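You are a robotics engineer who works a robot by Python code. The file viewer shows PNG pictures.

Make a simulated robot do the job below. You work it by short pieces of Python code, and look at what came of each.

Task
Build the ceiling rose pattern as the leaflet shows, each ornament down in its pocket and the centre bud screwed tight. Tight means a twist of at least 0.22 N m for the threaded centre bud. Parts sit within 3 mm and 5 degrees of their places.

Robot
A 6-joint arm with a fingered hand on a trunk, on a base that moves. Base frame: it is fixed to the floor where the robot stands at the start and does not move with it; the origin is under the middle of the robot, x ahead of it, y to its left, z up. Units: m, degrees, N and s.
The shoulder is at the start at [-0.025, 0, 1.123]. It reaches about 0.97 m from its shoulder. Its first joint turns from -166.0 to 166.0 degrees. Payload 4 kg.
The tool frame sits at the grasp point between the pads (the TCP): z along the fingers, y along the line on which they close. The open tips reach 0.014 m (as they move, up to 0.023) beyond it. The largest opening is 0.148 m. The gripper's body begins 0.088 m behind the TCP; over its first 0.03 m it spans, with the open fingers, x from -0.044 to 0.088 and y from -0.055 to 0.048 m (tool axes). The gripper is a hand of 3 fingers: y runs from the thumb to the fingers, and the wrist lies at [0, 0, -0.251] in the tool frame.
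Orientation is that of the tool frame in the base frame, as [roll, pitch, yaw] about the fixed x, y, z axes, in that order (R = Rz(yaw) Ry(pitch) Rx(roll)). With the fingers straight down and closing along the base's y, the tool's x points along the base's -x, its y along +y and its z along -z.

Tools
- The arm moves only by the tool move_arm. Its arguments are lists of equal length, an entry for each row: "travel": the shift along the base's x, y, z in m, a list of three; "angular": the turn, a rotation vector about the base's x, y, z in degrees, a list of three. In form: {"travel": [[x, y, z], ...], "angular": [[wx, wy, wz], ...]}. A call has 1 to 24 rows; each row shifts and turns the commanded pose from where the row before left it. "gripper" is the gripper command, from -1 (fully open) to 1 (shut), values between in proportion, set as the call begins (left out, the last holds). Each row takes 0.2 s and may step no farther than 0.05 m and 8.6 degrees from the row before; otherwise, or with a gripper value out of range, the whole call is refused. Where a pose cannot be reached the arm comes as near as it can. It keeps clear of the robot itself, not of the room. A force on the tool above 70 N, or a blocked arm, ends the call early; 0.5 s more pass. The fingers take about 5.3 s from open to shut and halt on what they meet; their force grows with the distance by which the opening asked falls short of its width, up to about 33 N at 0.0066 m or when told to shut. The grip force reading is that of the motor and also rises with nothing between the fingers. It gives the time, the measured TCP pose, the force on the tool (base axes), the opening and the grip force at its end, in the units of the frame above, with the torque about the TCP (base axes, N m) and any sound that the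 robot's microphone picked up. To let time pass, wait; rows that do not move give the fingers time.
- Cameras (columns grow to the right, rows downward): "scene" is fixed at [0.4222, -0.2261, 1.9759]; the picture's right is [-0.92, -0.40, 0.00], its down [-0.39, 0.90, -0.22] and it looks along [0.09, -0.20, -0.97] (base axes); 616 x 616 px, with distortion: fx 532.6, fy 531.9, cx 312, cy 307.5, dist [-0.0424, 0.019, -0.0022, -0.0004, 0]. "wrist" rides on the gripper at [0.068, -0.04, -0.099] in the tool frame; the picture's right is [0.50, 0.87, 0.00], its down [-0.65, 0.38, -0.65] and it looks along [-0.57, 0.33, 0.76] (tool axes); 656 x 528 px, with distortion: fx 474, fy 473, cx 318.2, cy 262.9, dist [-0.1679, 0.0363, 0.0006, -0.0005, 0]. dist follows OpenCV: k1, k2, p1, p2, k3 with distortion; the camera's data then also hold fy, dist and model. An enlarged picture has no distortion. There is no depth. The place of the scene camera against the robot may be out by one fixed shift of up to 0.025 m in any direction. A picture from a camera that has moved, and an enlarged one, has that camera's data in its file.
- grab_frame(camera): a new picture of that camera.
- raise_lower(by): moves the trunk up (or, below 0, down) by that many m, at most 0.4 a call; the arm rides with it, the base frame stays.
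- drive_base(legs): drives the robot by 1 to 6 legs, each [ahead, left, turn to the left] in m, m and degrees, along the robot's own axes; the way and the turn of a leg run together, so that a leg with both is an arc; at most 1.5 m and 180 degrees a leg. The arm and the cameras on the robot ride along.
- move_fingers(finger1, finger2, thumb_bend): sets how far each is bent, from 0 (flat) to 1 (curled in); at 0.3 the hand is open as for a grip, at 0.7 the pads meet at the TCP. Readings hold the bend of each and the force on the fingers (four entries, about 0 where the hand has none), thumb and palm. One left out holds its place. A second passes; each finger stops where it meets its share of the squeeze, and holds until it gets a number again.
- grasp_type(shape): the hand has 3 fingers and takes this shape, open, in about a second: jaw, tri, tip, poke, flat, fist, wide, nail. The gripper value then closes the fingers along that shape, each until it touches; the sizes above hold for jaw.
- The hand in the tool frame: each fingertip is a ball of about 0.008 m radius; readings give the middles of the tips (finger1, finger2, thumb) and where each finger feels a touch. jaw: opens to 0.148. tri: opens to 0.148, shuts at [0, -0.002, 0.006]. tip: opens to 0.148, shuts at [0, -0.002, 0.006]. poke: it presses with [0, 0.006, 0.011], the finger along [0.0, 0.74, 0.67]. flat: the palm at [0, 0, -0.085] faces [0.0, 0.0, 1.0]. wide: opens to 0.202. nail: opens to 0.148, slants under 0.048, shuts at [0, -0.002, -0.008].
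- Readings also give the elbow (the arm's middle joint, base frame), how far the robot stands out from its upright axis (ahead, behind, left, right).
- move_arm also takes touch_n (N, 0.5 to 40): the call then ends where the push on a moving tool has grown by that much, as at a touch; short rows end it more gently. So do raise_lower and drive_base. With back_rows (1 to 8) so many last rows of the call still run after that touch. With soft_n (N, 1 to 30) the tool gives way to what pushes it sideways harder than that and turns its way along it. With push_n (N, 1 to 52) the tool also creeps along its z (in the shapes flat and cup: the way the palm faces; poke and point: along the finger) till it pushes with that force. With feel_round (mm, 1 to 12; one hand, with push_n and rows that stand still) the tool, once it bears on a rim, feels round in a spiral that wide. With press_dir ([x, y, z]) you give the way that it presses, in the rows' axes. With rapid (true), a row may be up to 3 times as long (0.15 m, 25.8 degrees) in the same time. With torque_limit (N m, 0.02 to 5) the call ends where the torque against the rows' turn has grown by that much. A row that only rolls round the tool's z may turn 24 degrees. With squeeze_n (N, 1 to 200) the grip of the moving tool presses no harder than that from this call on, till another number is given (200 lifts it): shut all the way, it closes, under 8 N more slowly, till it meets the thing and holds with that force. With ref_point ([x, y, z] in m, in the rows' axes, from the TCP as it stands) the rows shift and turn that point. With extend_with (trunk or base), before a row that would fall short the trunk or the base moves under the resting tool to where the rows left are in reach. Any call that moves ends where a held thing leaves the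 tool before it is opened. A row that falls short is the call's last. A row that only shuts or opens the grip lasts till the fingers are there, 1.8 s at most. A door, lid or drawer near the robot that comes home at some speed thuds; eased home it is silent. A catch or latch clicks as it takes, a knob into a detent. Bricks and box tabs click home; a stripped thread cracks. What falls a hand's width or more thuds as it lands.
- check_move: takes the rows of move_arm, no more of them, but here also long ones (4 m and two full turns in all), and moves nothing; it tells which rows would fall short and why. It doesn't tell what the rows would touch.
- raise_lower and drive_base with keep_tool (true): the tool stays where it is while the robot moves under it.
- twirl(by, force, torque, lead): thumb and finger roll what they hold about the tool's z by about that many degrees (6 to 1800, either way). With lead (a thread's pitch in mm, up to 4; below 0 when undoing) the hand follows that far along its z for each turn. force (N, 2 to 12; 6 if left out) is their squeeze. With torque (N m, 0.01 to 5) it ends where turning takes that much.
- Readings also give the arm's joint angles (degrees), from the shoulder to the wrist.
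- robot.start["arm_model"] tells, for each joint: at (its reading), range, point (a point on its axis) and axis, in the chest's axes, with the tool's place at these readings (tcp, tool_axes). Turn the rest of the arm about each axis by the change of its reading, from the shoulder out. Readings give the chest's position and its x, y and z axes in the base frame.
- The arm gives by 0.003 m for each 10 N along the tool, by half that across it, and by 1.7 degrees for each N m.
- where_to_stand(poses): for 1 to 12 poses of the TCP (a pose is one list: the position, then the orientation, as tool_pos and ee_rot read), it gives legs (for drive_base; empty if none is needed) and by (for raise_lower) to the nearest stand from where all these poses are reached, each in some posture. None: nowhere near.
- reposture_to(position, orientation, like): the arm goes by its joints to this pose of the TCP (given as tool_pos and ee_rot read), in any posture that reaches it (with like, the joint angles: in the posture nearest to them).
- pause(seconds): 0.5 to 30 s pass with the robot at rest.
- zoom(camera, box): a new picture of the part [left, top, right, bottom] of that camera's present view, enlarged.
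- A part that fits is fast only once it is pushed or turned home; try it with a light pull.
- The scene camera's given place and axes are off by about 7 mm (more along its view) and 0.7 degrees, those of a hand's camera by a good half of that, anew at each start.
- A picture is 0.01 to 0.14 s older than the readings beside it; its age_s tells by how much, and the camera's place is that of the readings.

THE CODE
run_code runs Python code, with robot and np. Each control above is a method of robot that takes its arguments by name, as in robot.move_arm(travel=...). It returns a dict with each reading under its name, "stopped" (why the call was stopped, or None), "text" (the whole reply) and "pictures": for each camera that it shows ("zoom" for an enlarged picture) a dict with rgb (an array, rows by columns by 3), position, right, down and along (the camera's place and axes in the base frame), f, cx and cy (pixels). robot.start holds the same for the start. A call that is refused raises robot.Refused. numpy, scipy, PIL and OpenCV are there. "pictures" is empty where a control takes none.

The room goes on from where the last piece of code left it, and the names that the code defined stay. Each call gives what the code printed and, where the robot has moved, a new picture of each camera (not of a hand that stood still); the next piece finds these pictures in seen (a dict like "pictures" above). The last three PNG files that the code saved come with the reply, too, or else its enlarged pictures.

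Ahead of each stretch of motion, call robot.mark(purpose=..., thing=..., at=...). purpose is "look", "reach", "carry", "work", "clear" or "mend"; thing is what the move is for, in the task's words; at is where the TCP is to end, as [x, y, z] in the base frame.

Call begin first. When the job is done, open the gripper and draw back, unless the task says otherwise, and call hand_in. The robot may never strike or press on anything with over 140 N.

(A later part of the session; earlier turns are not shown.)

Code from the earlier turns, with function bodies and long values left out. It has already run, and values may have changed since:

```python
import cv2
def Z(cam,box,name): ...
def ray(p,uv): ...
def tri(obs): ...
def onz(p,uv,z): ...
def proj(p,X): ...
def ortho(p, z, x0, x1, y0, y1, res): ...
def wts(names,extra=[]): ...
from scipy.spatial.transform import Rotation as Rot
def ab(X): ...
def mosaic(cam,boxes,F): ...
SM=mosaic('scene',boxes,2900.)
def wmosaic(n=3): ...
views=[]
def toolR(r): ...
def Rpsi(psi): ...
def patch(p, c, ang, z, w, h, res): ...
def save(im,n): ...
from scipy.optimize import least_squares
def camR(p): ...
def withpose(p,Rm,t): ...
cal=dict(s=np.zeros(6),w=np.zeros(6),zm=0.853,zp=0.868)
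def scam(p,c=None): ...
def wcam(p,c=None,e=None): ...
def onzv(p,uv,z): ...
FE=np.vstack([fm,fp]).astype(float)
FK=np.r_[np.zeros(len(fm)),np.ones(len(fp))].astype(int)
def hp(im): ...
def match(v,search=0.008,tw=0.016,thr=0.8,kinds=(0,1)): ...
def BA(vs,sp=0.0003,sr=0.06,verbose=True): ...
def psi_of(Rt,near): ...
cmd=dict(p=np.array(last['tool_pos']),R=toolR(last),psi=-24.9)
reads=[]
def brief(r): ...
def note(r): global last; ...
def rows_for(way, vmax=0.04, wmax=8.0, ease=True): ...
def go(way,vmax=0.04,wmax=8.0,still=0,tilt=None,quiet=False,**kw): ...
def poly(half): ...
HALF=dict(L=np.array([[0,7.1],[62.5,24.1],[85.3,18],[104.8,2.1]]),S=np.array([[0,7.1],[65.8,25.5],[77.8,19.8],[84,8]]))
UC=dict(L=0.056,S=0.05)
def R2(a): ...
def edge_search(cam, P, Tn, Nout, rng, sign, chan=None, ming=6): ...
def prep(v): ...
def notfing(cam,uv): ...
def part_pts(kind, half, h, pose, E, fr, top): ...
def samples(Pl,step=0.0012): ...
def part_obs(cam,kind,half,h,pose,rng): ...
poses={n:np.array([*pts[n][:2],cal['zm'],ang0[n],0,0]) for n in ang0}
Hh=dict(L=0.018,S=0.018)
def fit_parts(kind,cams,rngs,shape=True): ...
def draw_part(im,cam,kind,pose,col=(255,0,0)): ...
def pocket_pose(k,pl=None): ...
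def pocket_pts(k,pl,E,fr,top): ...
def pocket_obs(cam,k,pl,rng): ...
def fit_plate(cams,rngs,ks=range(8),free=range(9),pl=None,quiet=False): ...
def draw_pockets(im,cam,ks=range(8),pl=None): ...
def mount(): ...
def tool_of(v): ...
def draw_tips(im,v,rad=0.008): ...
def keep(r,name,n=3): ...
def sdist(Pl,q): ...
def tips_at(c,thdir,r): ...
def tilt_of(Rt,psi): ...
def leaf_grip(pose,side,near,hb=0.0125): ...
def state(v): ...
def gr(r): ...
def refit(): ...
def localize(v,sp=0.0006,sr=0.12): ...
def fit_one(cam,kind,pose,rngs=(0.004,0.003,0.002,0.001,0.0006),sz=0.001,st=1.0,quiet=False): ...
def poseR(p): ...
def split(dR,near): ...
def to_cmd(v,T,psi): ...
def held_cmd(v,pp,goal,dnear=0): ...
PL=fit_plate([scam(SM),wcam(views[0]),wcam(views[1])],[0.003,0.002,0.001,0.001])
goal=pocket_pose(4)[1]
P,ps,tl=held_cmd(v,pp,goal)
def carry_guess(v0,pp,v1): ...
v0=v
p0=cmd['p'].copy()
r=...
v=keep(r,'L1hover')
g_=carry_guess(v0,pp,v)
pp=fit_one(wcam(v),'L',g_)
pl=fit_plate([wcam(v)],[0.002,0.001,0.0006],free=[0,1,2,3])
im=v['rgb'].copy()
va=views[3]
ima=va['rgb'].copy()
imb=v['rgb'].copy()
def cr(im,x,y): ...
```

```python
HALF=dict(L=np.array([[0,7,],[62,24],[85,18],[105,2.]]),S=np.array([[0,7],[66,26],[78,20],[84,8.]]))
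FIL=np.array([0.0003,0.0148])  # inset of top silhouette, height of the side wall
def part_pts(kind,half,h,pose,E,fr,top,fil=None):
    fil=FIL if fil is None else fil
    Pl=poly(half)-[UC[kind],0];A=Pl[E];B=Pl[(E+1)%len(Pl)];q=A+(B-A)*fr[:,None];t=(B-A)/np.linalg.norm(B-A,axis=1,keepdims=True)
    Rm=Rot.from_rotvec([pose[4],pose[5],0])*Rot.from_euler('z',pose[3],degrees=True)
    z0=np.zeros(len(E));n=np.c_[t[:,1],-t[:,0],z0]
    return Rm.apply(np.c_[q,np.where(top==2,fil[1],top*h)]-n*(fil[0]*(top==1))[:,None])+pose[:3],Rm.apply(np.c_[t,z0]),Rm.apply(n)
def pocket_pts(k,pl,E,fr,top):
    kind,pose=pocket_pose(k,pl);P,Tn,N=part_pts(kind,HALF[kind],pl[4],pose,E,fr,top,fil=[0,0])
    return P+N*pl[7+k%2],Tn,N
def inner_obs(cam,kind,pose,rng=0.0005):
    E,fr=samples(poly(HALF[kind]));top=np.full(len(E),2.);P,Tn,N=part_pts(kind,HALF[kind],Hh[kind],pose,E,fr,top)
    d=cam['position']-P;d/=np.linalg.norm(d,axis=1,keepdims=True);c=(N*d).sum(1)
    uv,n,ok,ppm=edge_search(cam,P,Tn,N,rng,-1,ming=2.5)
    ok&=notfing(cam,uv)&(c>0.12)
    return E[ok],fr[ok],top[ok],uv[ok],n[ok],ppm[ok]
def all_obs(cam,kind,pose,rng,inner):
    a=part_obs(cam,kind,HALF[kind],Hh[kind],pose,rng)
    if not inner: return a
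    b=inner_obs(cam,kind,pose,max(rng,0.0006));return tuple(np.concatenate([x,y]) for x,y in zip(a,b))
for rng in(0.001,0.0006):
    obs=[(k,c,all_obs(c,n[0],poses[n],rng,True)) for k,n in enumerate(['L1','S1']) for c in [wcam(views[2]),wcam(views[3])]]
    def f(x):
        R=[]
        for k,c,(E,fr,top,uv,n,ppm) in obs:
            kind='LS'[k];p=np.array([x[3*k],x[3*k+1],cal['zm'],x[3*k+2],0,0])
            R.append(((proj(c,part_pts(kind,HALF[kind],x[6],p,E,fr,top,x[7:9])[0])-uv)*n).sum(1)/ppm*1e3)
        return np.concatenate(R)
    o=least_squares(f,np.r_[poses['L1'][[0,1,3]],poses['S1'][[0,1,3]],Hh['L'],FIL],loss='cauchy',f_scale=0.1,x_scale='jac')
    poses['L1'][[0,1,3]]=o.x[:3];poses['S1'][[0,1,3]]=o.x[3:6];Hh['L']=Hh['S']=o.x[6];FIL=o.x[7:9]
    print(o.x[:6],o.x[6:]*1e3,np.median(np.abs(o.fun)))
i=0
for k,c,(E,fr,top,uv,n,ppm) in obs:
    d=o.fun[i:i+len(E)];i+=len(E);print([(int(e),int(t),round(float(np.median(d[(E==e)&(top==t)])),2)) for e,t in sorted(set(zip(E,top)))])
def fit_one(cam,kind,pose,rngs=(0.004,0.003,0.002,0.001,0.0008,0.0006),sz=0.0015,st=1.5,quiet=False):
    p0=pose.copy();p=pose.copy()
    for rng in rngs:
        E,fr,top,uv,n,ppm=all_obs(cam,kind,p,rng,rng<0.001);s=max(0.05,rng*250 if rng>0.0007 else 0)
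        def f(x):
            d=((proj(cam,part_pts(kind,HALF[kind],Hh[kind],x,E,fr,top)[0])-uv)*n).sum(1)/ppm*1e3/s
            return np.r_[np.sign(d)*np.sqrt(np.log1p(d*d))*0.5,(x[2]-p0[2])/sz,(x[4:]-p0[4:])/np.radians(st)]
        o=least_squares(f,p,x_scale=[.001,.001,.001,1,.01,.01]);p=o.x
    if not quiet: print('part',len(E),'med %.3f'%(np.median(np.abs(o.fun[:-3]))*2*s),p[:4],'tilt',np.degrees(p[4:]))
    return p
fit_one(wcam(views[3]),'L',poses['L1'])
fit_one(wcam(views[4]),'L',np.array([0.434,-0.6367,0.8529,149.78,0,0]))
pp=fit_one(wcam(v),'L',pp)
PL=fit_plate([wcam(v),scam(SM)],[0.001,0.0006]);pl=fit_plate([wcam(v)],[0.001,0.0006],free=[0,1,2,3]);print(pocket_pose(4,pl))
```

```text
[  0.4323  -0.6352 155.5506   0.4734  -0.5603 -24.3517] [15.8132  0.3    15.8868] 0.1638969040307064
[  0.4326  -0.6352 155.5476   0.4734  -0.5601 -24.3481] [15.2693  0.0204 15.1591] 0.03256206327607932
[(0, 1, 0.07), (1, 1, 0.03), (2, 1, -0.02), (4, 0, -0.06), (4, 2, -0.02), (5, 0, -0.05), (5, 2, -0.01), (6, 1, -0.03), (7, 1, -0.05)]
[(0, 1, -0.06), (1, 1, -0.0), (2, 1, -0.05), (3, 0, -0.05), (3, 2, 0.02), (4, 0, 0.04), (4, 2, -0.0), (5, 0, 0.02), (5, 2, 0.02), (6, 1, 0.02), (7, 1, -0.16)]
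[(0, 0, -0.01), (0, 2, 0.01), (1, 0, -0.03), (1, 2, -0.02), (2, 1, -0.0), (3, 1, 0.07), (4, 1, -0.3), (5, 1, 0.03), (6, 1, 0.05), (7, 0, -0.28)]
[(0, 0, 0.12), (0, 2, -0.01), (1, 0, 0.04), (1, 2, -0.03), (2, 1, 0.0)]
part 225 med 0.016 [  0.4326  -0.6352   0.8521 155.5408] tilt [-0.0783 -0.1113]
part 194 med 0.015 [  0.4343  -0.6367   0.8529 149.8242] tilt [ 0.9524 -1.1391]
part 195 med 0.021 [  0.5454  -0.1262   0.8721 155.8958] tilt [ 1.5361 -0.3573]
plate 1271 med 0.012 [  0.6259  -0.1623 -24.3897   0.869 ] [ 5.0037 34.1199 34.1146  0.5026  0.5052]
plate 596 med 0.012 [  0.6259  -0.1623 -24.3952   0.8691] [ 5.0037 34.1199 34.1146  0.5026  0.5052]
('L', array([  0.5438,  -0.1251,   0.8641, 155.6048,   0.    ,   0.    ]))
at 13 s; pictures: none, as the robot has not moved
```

```python
def look_held(r,name,kind,k):
    global v,pp,pl
    v0=v;v=keep(r,name);n=match(v,0.005)
    if n>=6: localize(v)
    state(v)
    pp=fit_one(wcam(v),kind,carry_guess(v0,pp,v))
    pl=fit_plate([wcam(v)],[0.002,0.001,0.0006],ks=[j for j in range(8) if j not in filled],free=[0,1,2,3])
    g=pocket_pose(k,pl)[1]
    print(n,'matches; OFF mm',(pp[:2]-g[:2])*1e3,'above plate %.2f'%((pp[2]-pl[3])*1e3),'yaw %.2f'%((pp[3]-g[3]+180)%360-180),'tilt',np.degrees(pp[4:]))
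    im=v['rgb'].copy();draw_pockets(im,wcam(v),pl=pl);draw_part(im,wcam(v),kind,pp);save(cv2.resize(im[60:1400,350:1650],None,fx=.6,fy=.6,interpolation=cv2.INTER_AREA),'a.png')
def lower_to(k,h,**kw):
    g=pocket_pose(k,pl)[1];g[2]=pl[3]+h;P,ps,tl=held_cmd(v,pp,g);print('step',(P-cmd['p'])*1e3,ps-cmd['psi'],tl[:2])
    return go([(P,ps)],tilt=tl,**kw)
filled=[]
r=lower_to(4,0.0012,still=2);look_held(r,'L1mouth','L',4)
```

```text
step [-1.4005  1.5907 -2.1378] -0.29100162187433654 [-1.5343  0.3651]
stop: None | t 14.5 pos [0.5458, -0.1157, 0.8868] rot [-177.6, 0.5, 155.3] F [-0.5, -0.4, -0.9] T [0.0, 0.0, 0.02] w 0.0499 gf 10.0 ff [8.9, 4.3, 0.1, 0.0, 13.2, 0.0] 
 tips [[0.0254, 0.0157, 0.0051], [-0.0243, 0.0139, 0.0047], [0.0, -0.0356, 0.0051]] bend [0.58, 0.6, 0.56] J [-36.3, 27.0, 0.0, 115.9, -12.8, 32.6, -43.2]
   mean force [-0.03, -0.14, -0.44]
   touch [[0.0255, 0.0109, 0.0054], [-0.0224, 0.0085, 0.0045], [0.0007, -0.0306, 0.0059]]
   joints allow a turn about the tool's z of [210.0, -130.0]
e [ 0.996   0.4629 -0.0052] [0.0829 0.0148 0.0082]
tool [ 0.5476 -0.1156  0.8876] psi -24.73 tilt [-2.3743  0.5458] minus cmd [ 2.4071 -1.2043 -1.5254] -0.03 minus read [1.7573 0.1466 0.8255]
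part 189 med 0.022 [  0.5431  -0.1244   0.8711 155.887 ] tilt [-0.1484  0.3016]
plate 608 med 0.011 [  0.6259  -0.1623 -24.3961   0.8691] [ 5.0037 34.1199 34.1146  0.5026  0.5052]
24 matches; OFF mm [-0.6962  0.6289] above plate 2.01 yaw 0.28 tilt [-0.1484  0.3016]
at 15 s; pictures: scene, wrist, a.png
```

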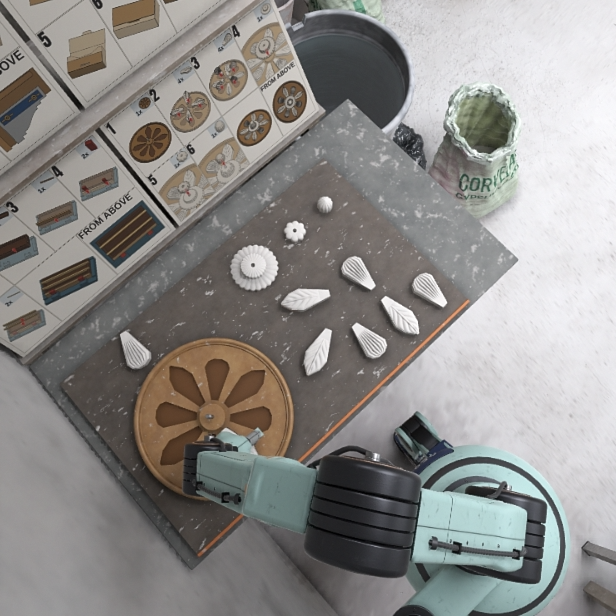

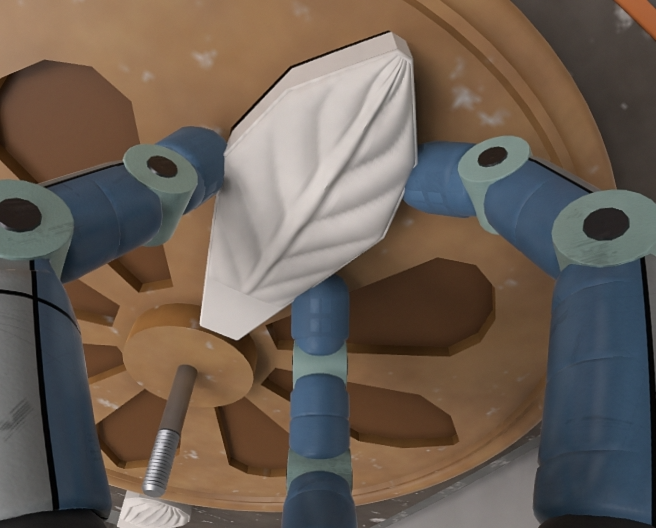

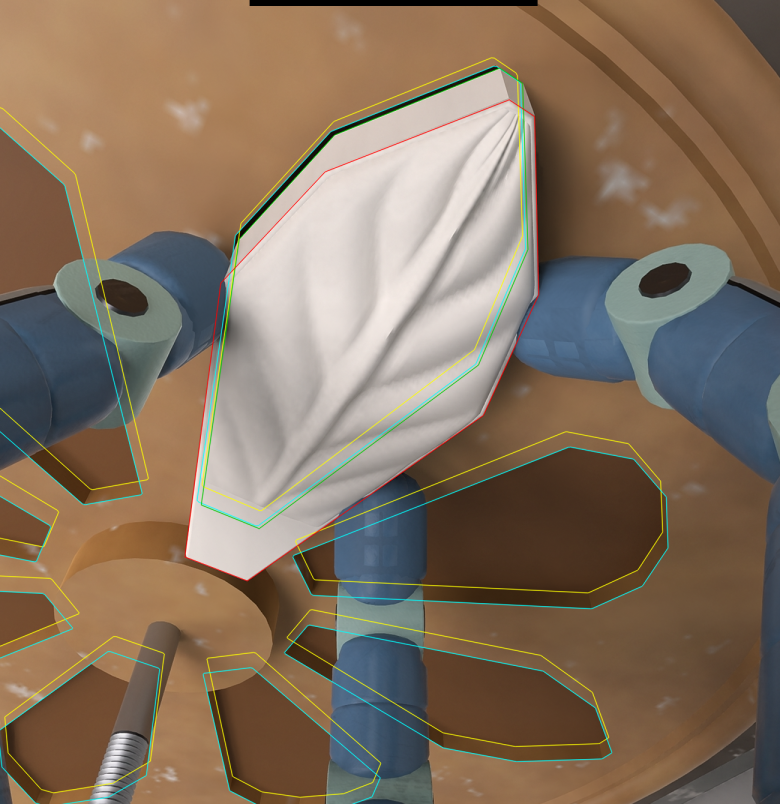

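```python
r=go([(cmd['p']+[0.0006,-0.0005,-0.0013],cmd['psi']-0.28)],still=2);look_held(r,'L1mouth2','L',4)
```

```text
stop: None | t 15.2 pos [0.546, -0.1178, 0.8861] rot [-177.6, 0.6, 154.8] F [-0.3, 0.3, -0.3] T [-0.02, 0.02, -0.02] w 0.0499 gf 9.9 ff [8.9, 4.3, 0.1, 0.0, 13.1, 0.0] 
 tips [[0.0254, 0.0157, 0.0051], [-0.0243, 0.0139, 0.0047], [0.0, -0.0356, 0.0051]] bend [0.58, 0.6, 0.56] J [-36.2, 27.2, 0.0, 115.8, -12.8, 32.4, -42.9]
   mean force [0.0, -0.06, -1.14]
   touch [[0.0253, 0.0111, 0.0053], [-0.0221, 0.0075, 0.0049], [0.0008, -0.0308, 0.0062]]
   joints allow a turn about the tool's z of [210.0, -130.0]
e [ 1.1101 -0.3799 -1.4835] [ 0.0312 -0.064   0.0189]
tool [ 0.5478 -0.1166  0.8861] psi -25.24 tilt [-2.3696  0.5523] minus cmd [ 2.0913 -1.7795 -1.7256] -0.26 minus read [1.8415 1.1714 0.0254]
part 186 med 0.019 [  0.5435  -0.1253   0.8698 155.3645] tilt [-0.1386  0.2866]
plate 581 med 0.012 [  0.6259  -0.1623 -24.3997   0.8691] [ 5.0037 34.1199 34.1146  0.5026  0.5052]
26 matches; OFF mm [-0.3462 -0.1851] above plate 0.69 yaw -0.24 tilt [-0.1386  0.2866]
at 15 s; pictures: scene, wrist, a.png
```

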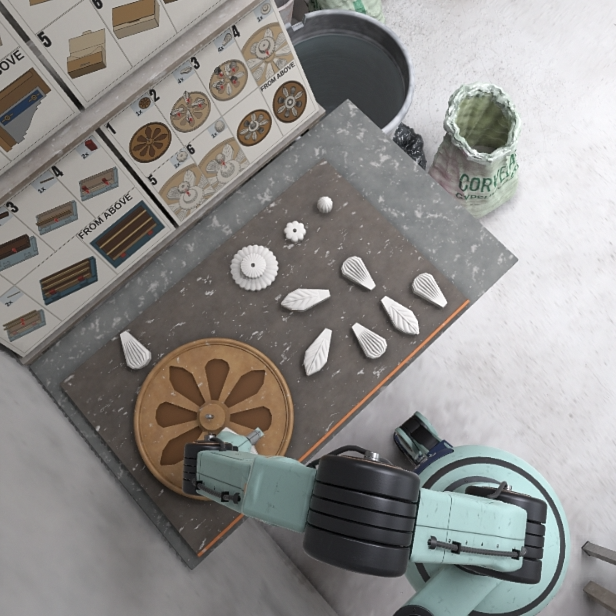

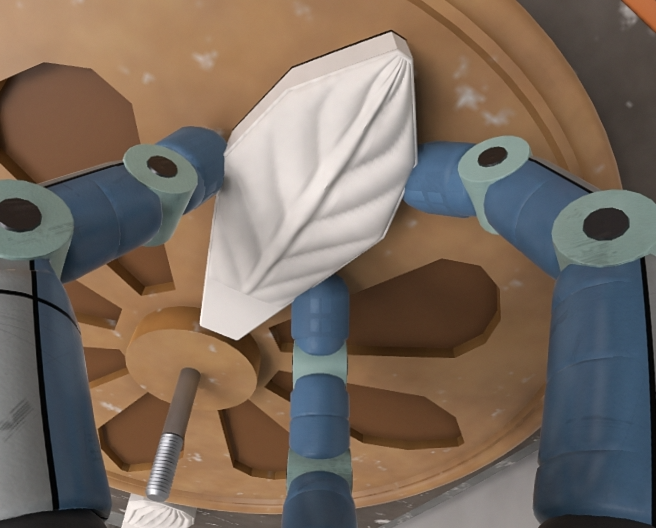

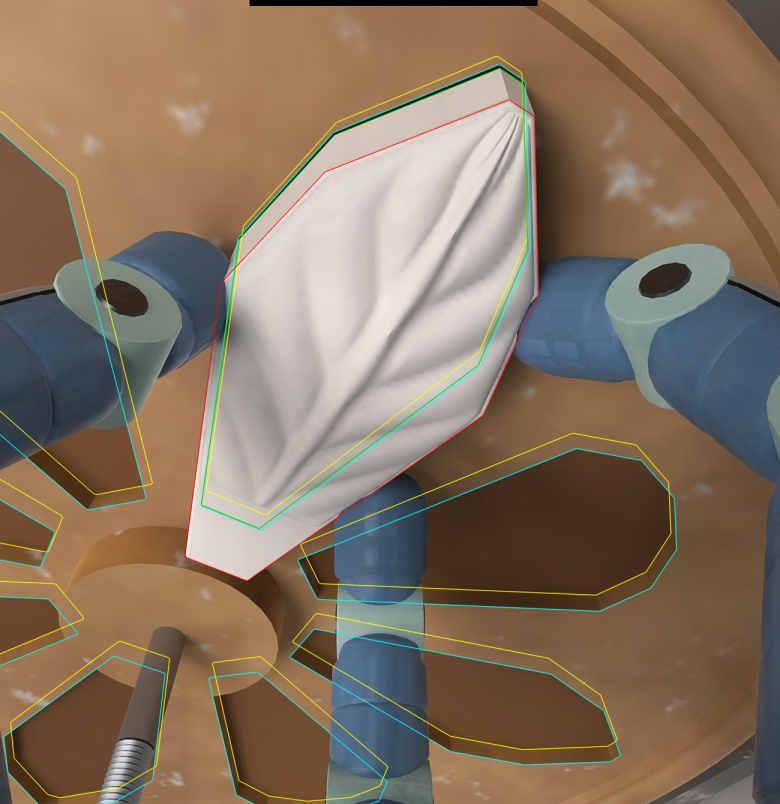

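```python
def rows(tr,an=None,quiet=False,**kw):
    tr=np.array(tr,float);an=np.zeros_like(tr) if an is None else np.array(an,float)
    r=note(robot.move_arm(travel=tr.tolist(),angular=an.tolist(),**kw))
    if r['stopped'] or 'push_n' in kw: cmd['p']=np.array(r['tool_pos']);cmd['psi']=psi_of(toolR(r),cmd['psi']+an[:,2].sum())
    else: cmd['p']=cmd['p']+tr.sum(0);cmd['psi']+=an[:,2].sum()
    if not quiet: brief(r)
    return r
r=rows([[0.0003,0.00015,-0.0003]]+[[0,0,-0.001]]*6,[[0,0,0.15]]+[[0,0,0]]*6,touch_n=3)
look_held(r,'L1in','L',4)
```

```text
stop: stopped in row 7: the force on the tool changed by as much as was asked; the commanded pose now lies on the row's line, as far along as the tool got | t 17.0 pos [0.5471, -0.1155, 0.8847] rot [-177.6, 0.6, 154.8] F [0.1, -0.2, 0.6] T [0.03, 0.04, 0.0] w 0.0503 gf 9.6 ff [10.3, 3.8, 0.0, 0.0, 13.0, 0.0] 
 tips [[0.0254, 0.0157, 0.0051], [-0.0248, 0.0137, 0.0054], [0.0, -0.0356, 0.0051]] bend [0.58, 0.6, 0.55] J [-36.2, 27.5, 0.0, 115.8, -12.8, 32.1, -42.9]
   touch [[0.0244, 0.012, 0.006], [-0.0225, 0.0083, 0.0046], [0.0017, -0.0311, 0.0062]]
   joints allow a turn about the tool's z of [210.0, -130.0]
   stopped in row 7 the force on the tool changed by as much as was asked; the commanded pose now lies on the row's line, as far along as the tool got
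e [ 0.5128 -0.5417 -1.3487] [ 0.0704 -0.0067 -0.0007]
tool [ 0.5477 -0.1163  0.8832] psi -25.20 tilt [-2.2911  0.5453] minus cmd [ 0.6244 -0.7979 -1.4549] -0.00 minus read [ 0.6244 -0.7979 -1.4549]
part 197 med 0.027 [  0.5437  -0.125    0.8666 154.9498] tilt [ 0.8299 -0.1099]
plate 567 med 0.016 [  0.6259  -0.1623 -24.3981   0.8691] [ 5.0037 34.1199 34.1146  0.5026  0.5052]
27 matches; OFF mm [-0.1529  0.081 ] above plate -2.49 yaw -0.65 tilt [ 0.8299 -0.1099]
at 17 s; pictures: scene, wrist, a.png
```

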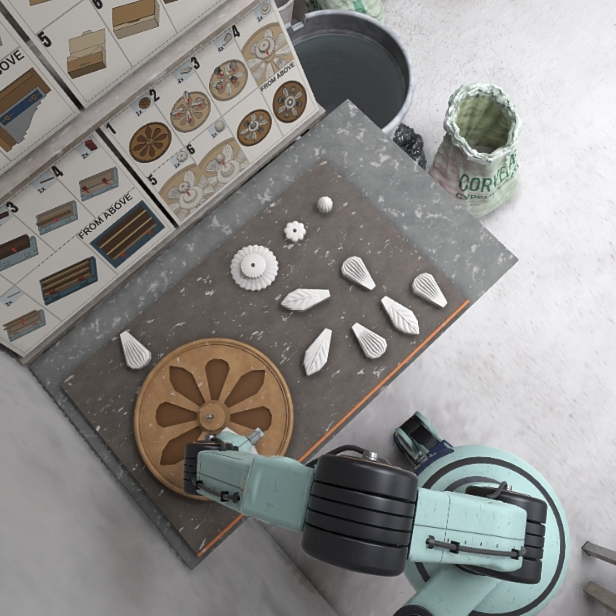

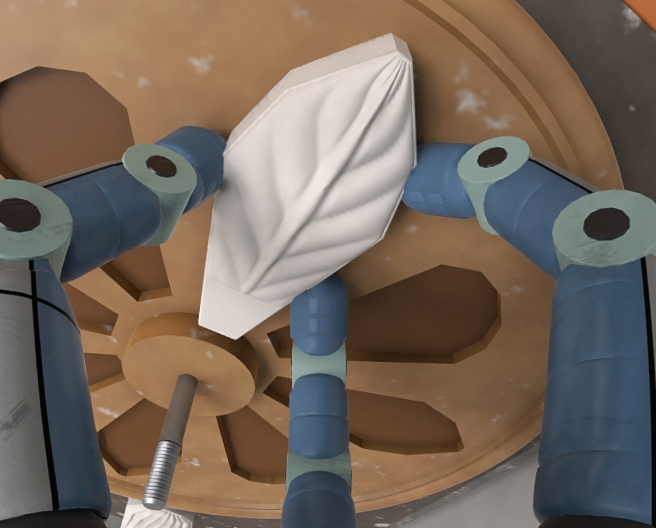

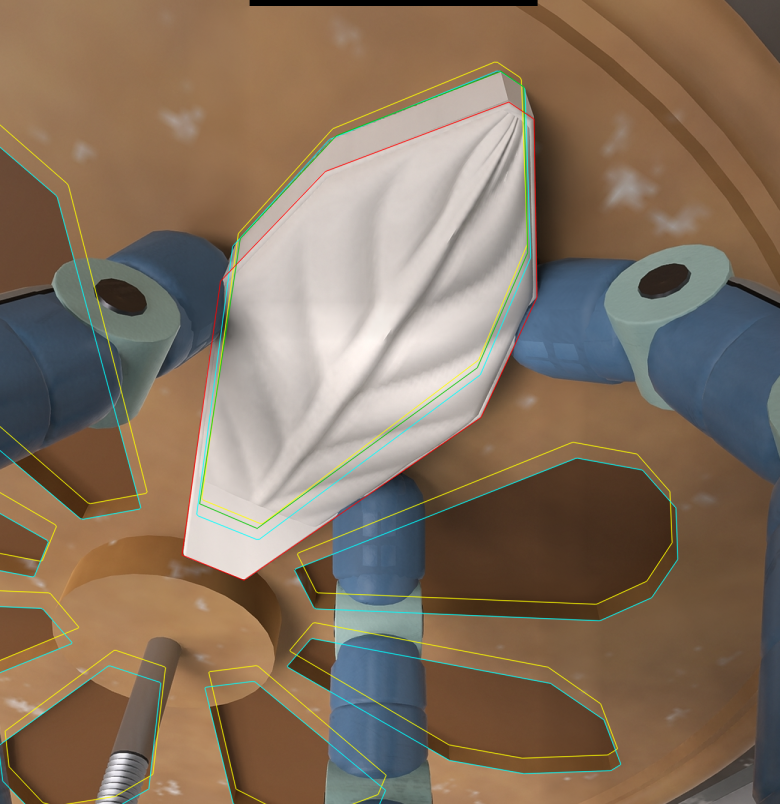

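```python
robot.mark(purpose='clear',thing='leaf ornament 1',at=(cmd['p']+[0,0,0.05]).tolist())
r=rows([[0,0,0],[0,0,0],[0,0,0.0005],[0,0,0.002]],gripper=gr(0.042))
def top_obs(cam,kind,pose,rng):
    a=part_obs(cam,kind,HALF[kind],Hh[kind],pose,rng);m=a[2]==1;a=tuple(x[m] for x in a)
    b=inner_obs(cam,kind,pose,min(max(rng,0.0006),0.001));return tuple(np.concatenate([x,y]) for x,y in zip(a,b))
def fit_seated(cams,kind,pose,rngs=(0.002,0.001,0.0007)):
    p0=pose.copy();p=pose.copy()
    for rng in rngs:
        obs=[(c,top_obs(c,kind,p,rng)) for c in cams];s=max(0.05,rng*250 if rng>0.0007 else 0)
        def f(x):
            d=np.concatenate([((proj(c,part_pts(kind,HALF[kind],Hh[kind],x,E,fr,top)[0])-uv)*n).sum(1)/ppm*1e3/s for c,(E,fr,top,uv,n,ppm) in obs if len(E)])
            return np.r_[np.sign(d)*np.sqrt(np.log1p(d*d))*0.5,(x[2]-p0[2])/0.003,(x[4:]-p0[4:])/np.radians(3)]
        o=least_squares(f,p,x_scale=[.001,.001,.001,1,.01,.01]);p=o.x
    print('seated: n',len(o.fun),'med %.3f'%(np.median(np.abs(o.fun[:-3]))*2*s),'off mm',(p[:3]-p0[:3])*1e3,'yaw %.2f'%(p[3]-p0[3]),'tilt',np.degrees(p[4:]));return p
def look_seated(r,name,k):
    global v,pl
    v=keep(r,name);n=match(v,0.005)
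    if n>=6: localize(v)
    state(v)
    if k not in filled: filled.append(k)
    kind,g=pocket_pose(k);p=fit_seated([wcam(v)],kind,g)
    im=v['rgb'].copy();draw_part(im,wcam(v),kind,g);save(cv2.resize(im[60:1400,350:1650],None,fx=.6,fy=.6,interpolation=cv2.INTER_AREA),'a.png')
look_seated(r,'L1rel',4)
def slim():
    for u in views[4:-2]:
        for k in('g','r','fing'): u.pop(k,None)
BA([u for u in views if u['name'] in('start','stand','L1hi','L1lo','L1grip','L1hover','L1mouth','L1mouth2','L1in','L1rel')],sp=0.0006,sr=0.08)
print(mount()[0],mount()[1].as_euler('xyz',degrees=True),np.std([a for a,b in reads],0))
```

```text
stop: None | t 19.7 pos [0.5469, -0.1159, 0.8869] rot [-177.6, 0.4, 154.7] F [-0.1, 0.1, -0.4] T [0.04, 0.0, 0.03] w 0.0674 gf 0.0 ff [0.0, 0.0, 0.0, 0.0, 0.0, 0.0] 
 tips [[0.0365, 0.0208, 0.0064], [-0.0362, 0.0204, 0.0054], [0.0002, -0.0423, 0.0063]] bend [0.51, 0.52, 0.52] J [-36.2, 27.2, 0.0, 115.7, -12.8, 32.6, -42.9]
   joints allow a turn about the tool's z of [210.0, -130.0]
e [ 1.4115 -0.1865 -1.1171] [-0.0179  0.0677 -0.0871]
tool [ 0.5485 -0.1161  0.8862] psi -25.24 tilt [-2.3854  0.5761] minus cmd [ 1.4081 -0.5701 -0.9881] -0.04 minus read [ 1.6081 -0.1701 -0.6881]
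seated: n 198 med 0.016 off mm [-0.4912  0.0645  0.2   ] yaw -0.33 tilt [-0.1538  0.0051]
s [ -5.5246  -2.4684 -13.7635] [ 0.5648 -0.7488 -0.2597] sd [1.4278 1.386  3.0914]
w [-1.1503  0.4461 -0.4175] [-0.2419 -0.0436 -0.4071] sd [1.299  2.1811 2.3011] [0.0265 0.0361 0.0387]
z [0.8517 0.8693] [0.0029 0.0029]
start 201 med 0.049 [ 0.04 -0.01  0.13] [-0.039 -0.035 -0.028]
stand 174 med 0.065 [-0.02 -0.27 -0.01] [-0.083  0.003 -0.012]
L1hi 96 med 0.048 [0.29 0.16 0.46] [-0.007 -0.011  0.111]
L1lo 39 med 0.039 [-0.87 -0.09  0.15] [-0.011 -0.004 -0.029]
L1grip 36 med 0.040 [ 0.34  0.4  -0.69] [0.044 0.002 0.096]
L1hover 25 med 0.041 [-0.06  0.88  0.86] [ 0.074  0.037 -0.1  ]
L1mouth 24 med 0.039 [0.07 0.36 0.76] [0.044 0.003 0.016]
L1mouth2 26 med 0.046 [ 0.17 -0.49 -0.69] [-0.008 -0.066  0.026]
L1in 27 med 0.045 [-0.43 -0.65 -0.57] [ 0.032 -0.016  0.007]
L1rel 28 med 0.048 [ 0.47 -0.31 -0.36] [-0.048  0.051 -0.071]
[ 0.0677 -0.0389 -0.0996] [-40.8049  -0.0097  59.9418] [0.0008 0.0009 0.0007]
at 20 s; pictures: scene, wrist, a.png
```

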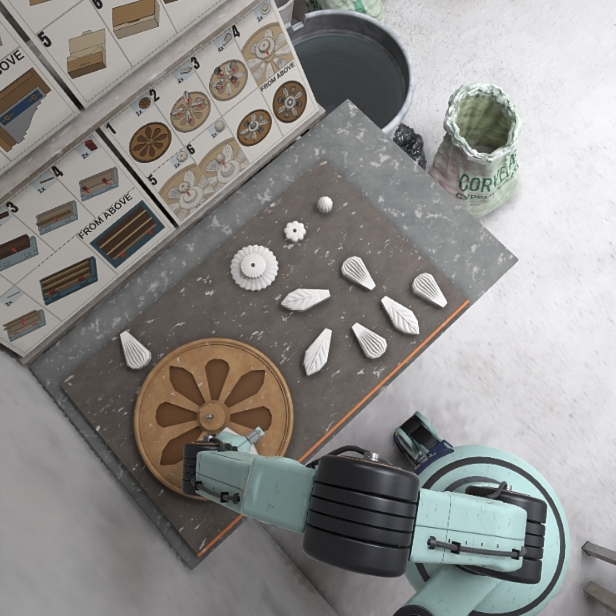

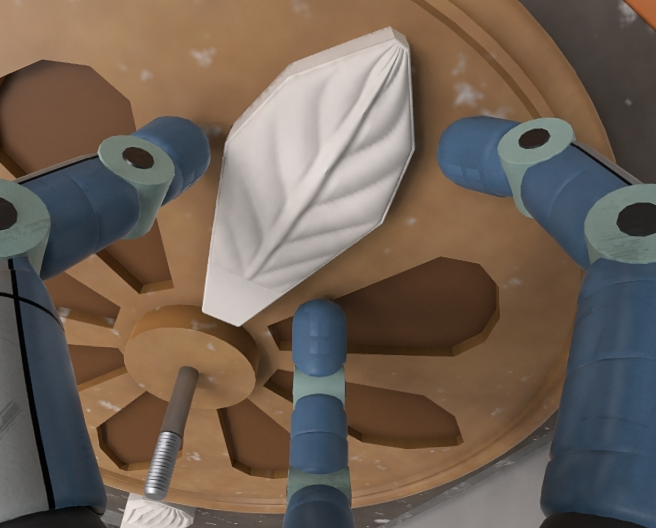

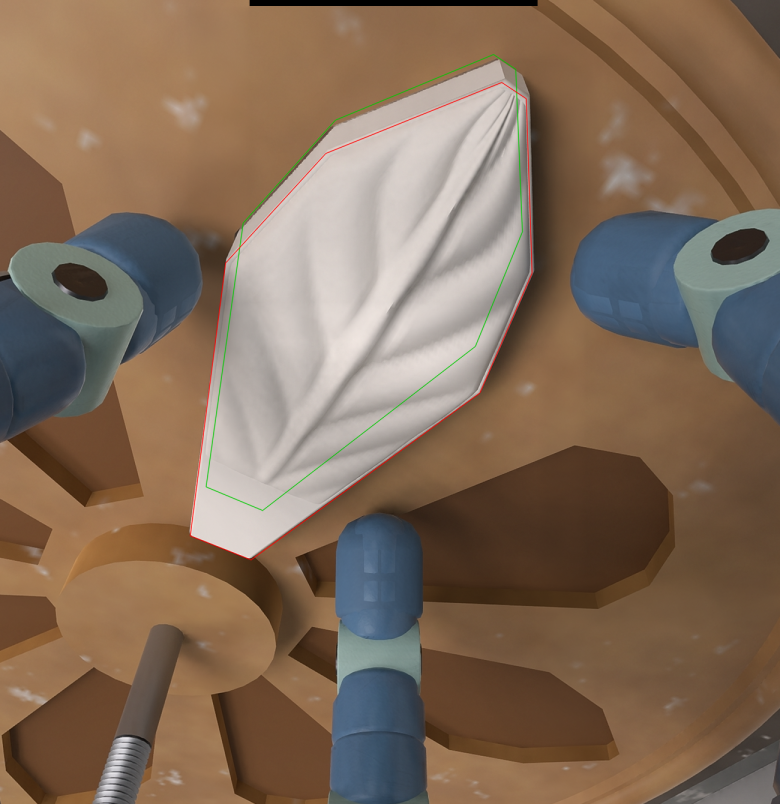

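```python
BAv=[u for u in views]
def refresh():
    global PL
    sc=scam(SM)
    for n in poses:
        p=poses[n].copy();p[2]=cal['zm'];p[4:]=0
        poses[n]=fit_one(sc,n[0],p,rngs=(0.003,0.002,0.0012),sz=1e-6,st=1e-4,quiet=True)
    PL[3]=cal['zm']+0.0171;cal['zp']=PL[3]+0.0003
    PL=fit_plate([sc],[0.003,0.002,0.001],free=[0,1,2])
refresh()
def leaf_grip(pose,side,near,hb=0.013):
    c=pose[:2]+R2(pose[3])@np.array([0.054-UC['L'],-side*0.006]);psi=pose[3]+side*87+90
    return np.r_[c,pose[2]+hb+0.006],psi+360*np.round((near-psi)/360)
def transit(P,ps,zt=0.957,up=0.03,dn=0.03,**kw):
    p0=cmd['p'].copy();s0=cmd['psi'];d=P-p0
    way=[(p0+[0,0,up],s0),(np.r_[(p0+0.06*d)[:2],zt],s0+(ps-s0)*0.08),(np.r_[(p0+0.94*d)[:2],zt],s0+(ps-s0)*0.92),(P+[0,0,dn],ps),(P,ps)]
    return go(way,vmax=kw.pop('vmax',0.03),**kw)
def look_pick(r,name,n):
    global v
    v=keep(r,name);k=match(v,0.005)
    if k>=6: localize(v);BAv.append(v)
    print(k);state(v)
    im=v['rgb'].copy();draw_tips(im,v)
    if n: draw_part(im,wcam(v),n[0],poses[n])
    save(cv2.resize(im[60:1400,350:1650],None,fx=.6,fy=.6,interpolation=cv2.INTER_AREA),'a.png');slim()
T,psi=leaf_grip(poses['L4'],1,-95);P,ps,tl=to_cmd(v,T,psi);print(T,psi,P,ps,tl)
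robot.mark(purpose='reach',thing='leaf ornament 2',at=T.tolist())
r=transit(P+[0,0,0.002],ps,tilt=tl,still=1);look_pick(r,'L4lo','L4');print(T,psi)
```

```text
plate 674 med 0.018 [  0.6242  -0.1611 -24.3208   0.8688] [ 5.0037 34.1199 34.1146  0.5026  0.5052]
[ 0.4867 -0.3653  0.8707] -95.04908310291466 [ 0.4862 -0.3646  0.8709] -95.0153088217365 [ 0.3083 -2.4601  0.    ]
stop: None | t 22.8 pos [0.4865, -0.3664, 0.873] rot [-179.9, 0.2, 85.4] F [-0.1, 0.2, 0.7] T [0.04, -0.01, 0.05] w 0.0674 gf 0.1 ff [0.1, 0.0, 0.0, 0.0, 0.0, 0.0] 
 tips [[0.0365, 0.0208, 0.0064], [-0.0362, 0.0204, 0.0054], [0.0002, -0.0423, 0.0063]] bend [0.51, 0.52, 0.52] J [-0.1, 24.6, 0.0, 122.1, -0.5, 25.6, -19.8]
   joints allow a turn about the tool's z of [190.0, -150.0]
e [-1.2123 -1.9997 -0.9024] [-0.0181  0.0539  0.0137]
48
tool [ 0.4863 -0.3666  0.873 ] psi -94.62 tilt [-0.1981  0.0977] minus cmd [ 0.1114 -1.9293  0.1124] 0.40 minus read [-0.1613 -0.1682 -0.0023]
[ 0.4867 -0.3653  0.8707] -95.04908310291466
at 23 s; pictures: scene, wrist, a.png
```

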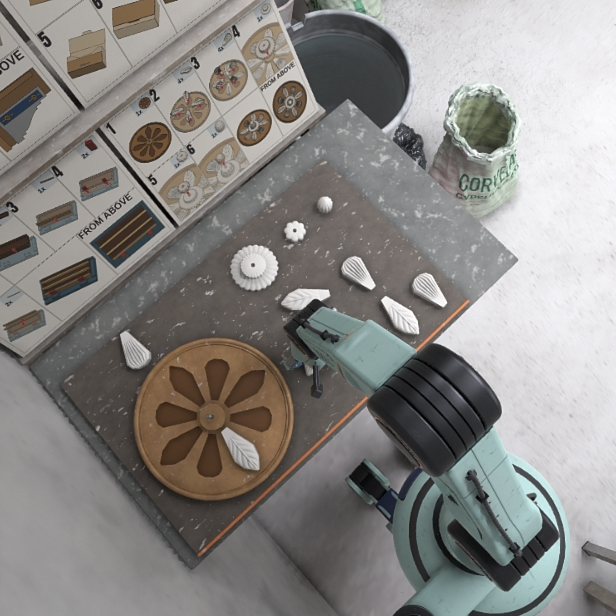

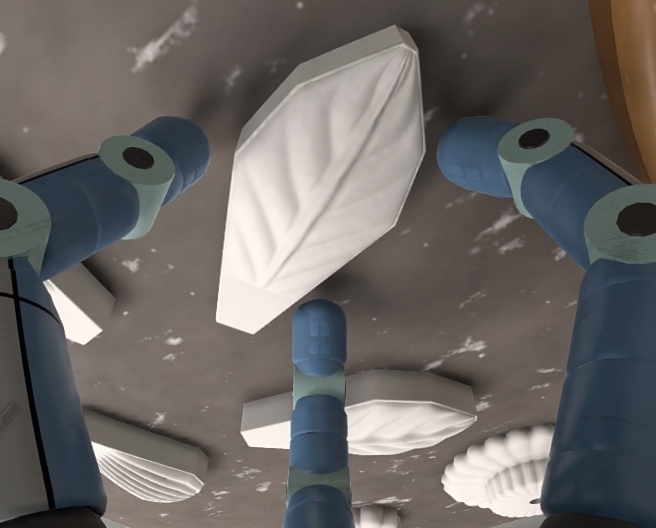

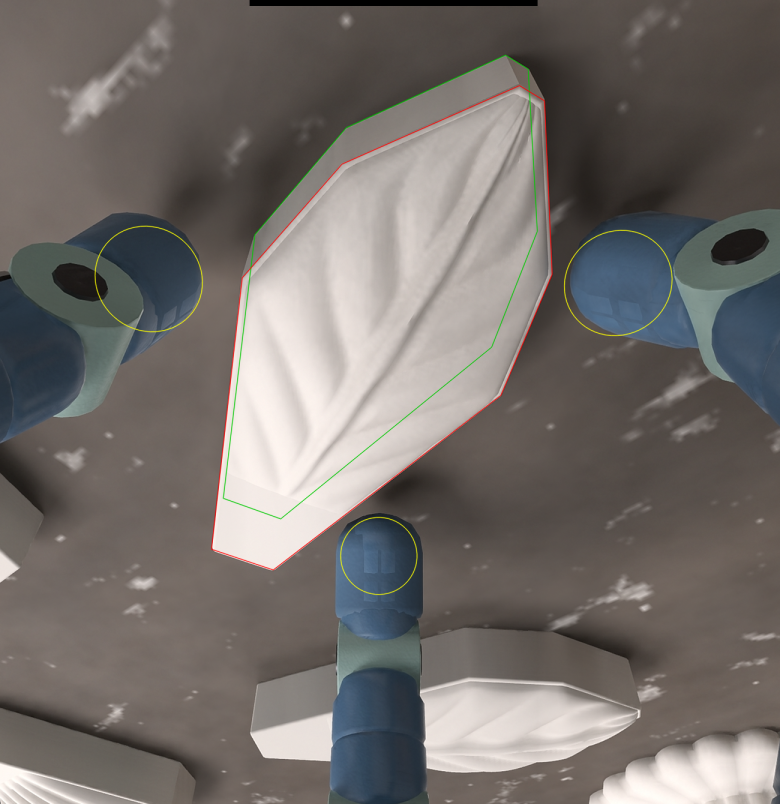

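```python
def grip_part(n,T,psi,sq=10):
    global v,pp
    P,ps,tl=to_cmd(v,T,psi)
    r=go([(P,ps)],gripper=1,squeeze_n=sq,still=4)
    v=keep(r,n+'grip');match(v,0.005);localize(v);state(v)
    pp=fit_one(wcam(v),n[0],poses[n]);print('moved',(pp[:3]-poses[n][:3])*1e3,pp[3]-poses[n][3])
    return r
def carry_part(n,k,thing,h=0.006,zt=0.93,dnear=0):
    goal=pocket_pose(k)[1];goal[2]=PL[3]+h
    P,ps,tl=held_cmd(v,pp,goal,dnear);print(P,ps,tl)
    robot.mark(purpose='carry',thing=thing,at=(P-[0,0,h+0.003]).tolist())
    r=transit(P,ps,zt=zt,up=0.025,dn=0.02,tilt=tl,still=2);look_held(r,n+'hover',n[0],k);return r
r=grip_part('L4',T-[0,0,0.0005],psi)
ff=r['finger forces']
if min(ff[0],ff[1],ff[4])>2: r=carry_part('L4',2,'leaf ornament 2',zt=0.965)
```

```text
stop: None | t 24.3 pos [0.4872, -0.3642, 0.8687] rot [-180.0, 0.2, 84.8] F [0.0, 0.6, 1.0] T [-0.03, 0.01, -0.03] w 0.0507 gf 10.0 ff [7.6, 5.0, 0.1, 0.0, 11.0, 0.0] 
 tips [[0.0254, 0.018, 0.005], [-0.0245, 0.0149, 0.0041], [-0.0001, -0.0344, 0.0054]] bend [0.58, 0.6, 0.56] J [-0.4, 25.1, 0.0, 122.2, -0.6, 25.0, -19.0]
   mean force [-0.51, 0.32, 0.06]
   touch [[0.0253, 0.0132, 0.0046], [-0.0217, 0.0101, 0.0044], [0.0013, -0.0288, 0.0054]]
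   joints allow a turn about the tool's z of [190.0, -150.0]
e [-0.897  -0.9061 -0.9314] [0.0183 0.0498 0.0945]
tool [ 0.487  -0.3651  0.869 ] psi -95.10 tilt [-0.2223  0.0491] minus cmd [ 0.3868 -1.7094 -1.0745] 0.35 minus read [-0.2279 -0.9109  0.2682]
part 191 med 0.017 [ 0.4805 -0.3647  0.8525 83.7765] tilt [ 0.1072 -1.5512]
moved [-0.2924 -1.6031  0.8703] -4.17441913534833
[ 0.6674 -0.0798  0.8921] -113.54526736149903 [0.38   1.5078 0.    ]
stop: None | t 28.3 pos [0.6675, -0.0805, 0.8911] rot [-178.5, 0.2, 66.4] F [0.1, -0.2, 0.5] T [-0.02, -0.01, -0.01] w 0.0508 gf 10.1 ff [8.6, 4.5, 0.0, 0.0, 13.1, 0.0] 
 tips [[0.026, 0.0154, 0.005], [-0.0239, 0.014, 0.0046], [-0.0002, -0.0367, 0.0067]] bend [0.58, 0.6, 0.55] J [-36.2, 40.4, 0.0, 86.9, -5.3, 47.8, 38.2]
   mean force [0.6, 0.23, -1.04]
   touch [[0.0252, 0.0118, 0.005], [-0.0229, 0.0085, 0.0048], [0.0017, -0.0308, 0.006]]
   joints allow a turn about the tool's z of [130.0, -210.0]
e [-0.3967 -1.2693 -0.0378] [-0.0367  0.0937 -0.0898]
tool [ 0.6677 -0.081   0.8908] psi -113.53 tilt [0.3741 1.4485] minus cmd [ 0.2648 -1.2345 -1.3299] 0.01 minus read [ 0.1923 -0.4984 -0.3386]
part 193 med 0.011 [ 0.6598 -0.0779  0.8742 65.1312] tilt [0.4199 0.1503]
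plate 457 med 0.009 [  0.6241  -0.1612 -24.3128   0.869 ] [ 5.0037 34.1199 34.1146  0.5026  0.5052]
20 matches; OFF mm [-1.4339  1.2165] above plate 5.16 yaw -0.56 tilt [0.4199 0.1503]
at 28 s; pictures: scene, wrist, a.png
```

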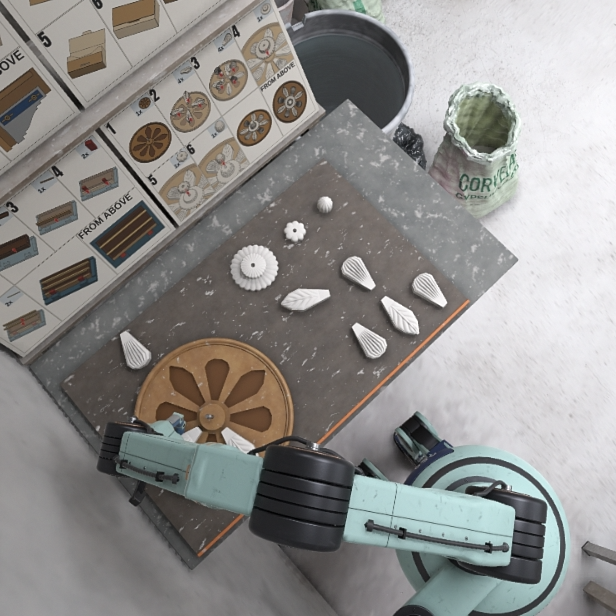

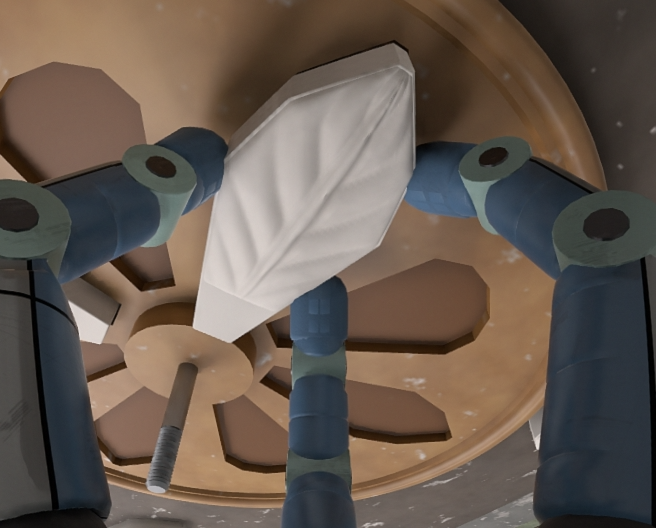

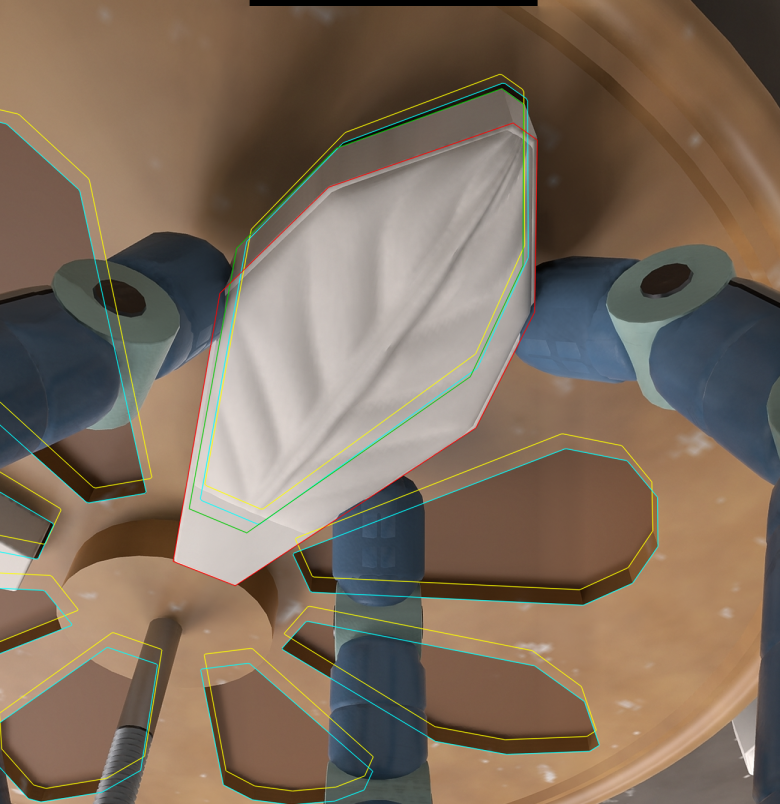

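```python
def worst(kind,k):
    g=pocket_pose(k,pl)[1];E=np.repeat(np.arange(8),2);fr=np.tile([0.,1.],8);z=np.zeros(16)
    A,_,N=part_pts(kind,HALF[kind],0,g,E,fr,z);B=part_pts(kind,HALF[kind],0,pp,E,fr,z)[0]
    return ((B-A)*N).sum(1).max()*1e3,(B[:,2].min()-pl[3])*1e3
def insert(n,k,depth=0.0045):
    kind=n[0]
    r=lower_to(k,0.0016,still=2,quiet=True);look_held(r,n+'m',kind,k)
    for it in range(3):
        w,low=worst(kind,k);print('worst %.2f low %.2f'%(w,low))
        g=pocket_pose(k,pl)[1];d=(g[:2]-pp[:2])*0.8;dy=-((pp[3]-g[3]+180)%360-180)*0.6
        if w<0.55: break
        r=rows([[*d,-max(0,low-0.9)*1e-3],[0,0,0],[0,0,0]],[[0,0,dy],[0,0,0],[0,0,0]],quiet=True);look_held(r,n+'m',kind,k)
    else: return r
    dz=pp[2]-pl[3]+depth;m=int(np.ceil(dz/0.001))
    r=rows([[*d,-0.0002]]+[[0,0,-(dz-0.0002)/m]]*m,[[0,0,dy]]+[[0,0,0]]*m,touch_n=3)
    look_held(r,n+'in',kind,k);return r
r=insert('L4',2)
```

```text
step [ 1.419  -1.0182 -3.5122] 0.5559109614879816 [-0.4184 -0.1543]
e [-0.3986 -1.8544 -0.0095] [ 0.0189  0.0042 -0.1084]
tool [ 0.6692 -0.0824  0.8877] psi -112.73 tilt [-0.1363  1.2104] minus cmd [ 0.3553 -1.6322 -0.8502] 0.26 minus read [ 0.6017 -1.1144 -0.871 ]
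part 197 med 0.012 [ 0.6614 -0.0795  0.871  65.9468] tilt [-0.0248 -0.0493]
plate 478 med 0.021 [  0.6242  -0.1612 -24.3838   0.8689] [ 5.0037 34.1199 34.1146  0.5026  0.5052]
16 matches; OFF mm [-0.0003 -0.4069] above plate 2.09 yaw 0.33 tilt [-0.0248 -0.0493]
worst 0.56 low 2.07
e [-0.685  -2.4889  0.8803] [-0.0742 -0.006  -0.0053]
tool [ 0.6691 -0.0822  0.8865] psi -112.71 tilt [-0.0945  1.2333] minus cmd [ 0.2656 -1.7023 -0.9344] 0.48 minus read [-0.2878 -0.559   0.176 ]
part 196 med 0.014 [ 0.6613 -0.0791  0.8697 65.9652] tilt [ 0.0123 -0.0176]
plate 471 med 0.010 [  0.6241  -0.161  -24.3369   0.8691] [ 5.0037 34.1199 34.1146  0.5026  0.5052]
16 matches; OFF mm [ 0.1202 -0.1596] above plate 0.63 yaw 0.30 tilt [ 0.0123 -0.0176]
worst 0.47 low 0.61
stop: stopped in row 7: the force on the tool changed by as much as was asked; the commanded pose now lies on the row's line, as far along as the tool got | t 31.8 pos [0.6697, -0.0798, 0.8838] rot [-179.0, 0.6, 66.9] F [0.1, 0.3, 1.0] T [0.02, -0.02, 0.01] w 0.0509 gf 10.0 ff [9.9, 4.4, 0.0, 0.0, 13.2, 0.1] 
 tips [[0.026, 0.0154, 0.005], [-0.0255, 0.0134, 0.0049], [-0.0002, -0.0367, 0.0067]] bend [0.58, 0.6, 0.55] J [-36.3, 41.2, 0.0, 86.9, -6.0, 47.0, 38.4]
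   touch [[0.0245, 0.0118, 0.0074], [-0.0223, 0.0077, 0.005], [0.0013, -0.031, 0.0057]]
   joints allow a turn about the tool's z of [130.0, -210.0]
   stopped in row 7 the force on the tool changed by as much as was asked; the commanded pose now lies on the row's line, as far along as the tool got
e [ 0.0809 -2.6307 -0.9573] [-0.0511  0.063   0.0322]
tool [ 0.6694 -0.0821  0.8839] psi -113.21 tilt [-0.0408  1.1345] minus cmd [-0.3306 -2.3308  0.0522] -0.11 minus read [-0.3306 -2.3308  0.0522]
part 192 med 0.019 [ 0.6616 -0.079   0.8672 65.3891] tilt [ 0.068  -0.2482]
plate 429 med 0.009 [  0.6241  -0.1611 -24.3488   0.8691] [ 5.0037 34.1199 34.1146  0.5026  0.5052]
18 matches; OFF mm [ 0.3177 -0.0163] above plate -1.90 yaw -0.26 tilt [ 0.068  -0.2482]
at 32 s; pictures: scene, wrist, a.png
```

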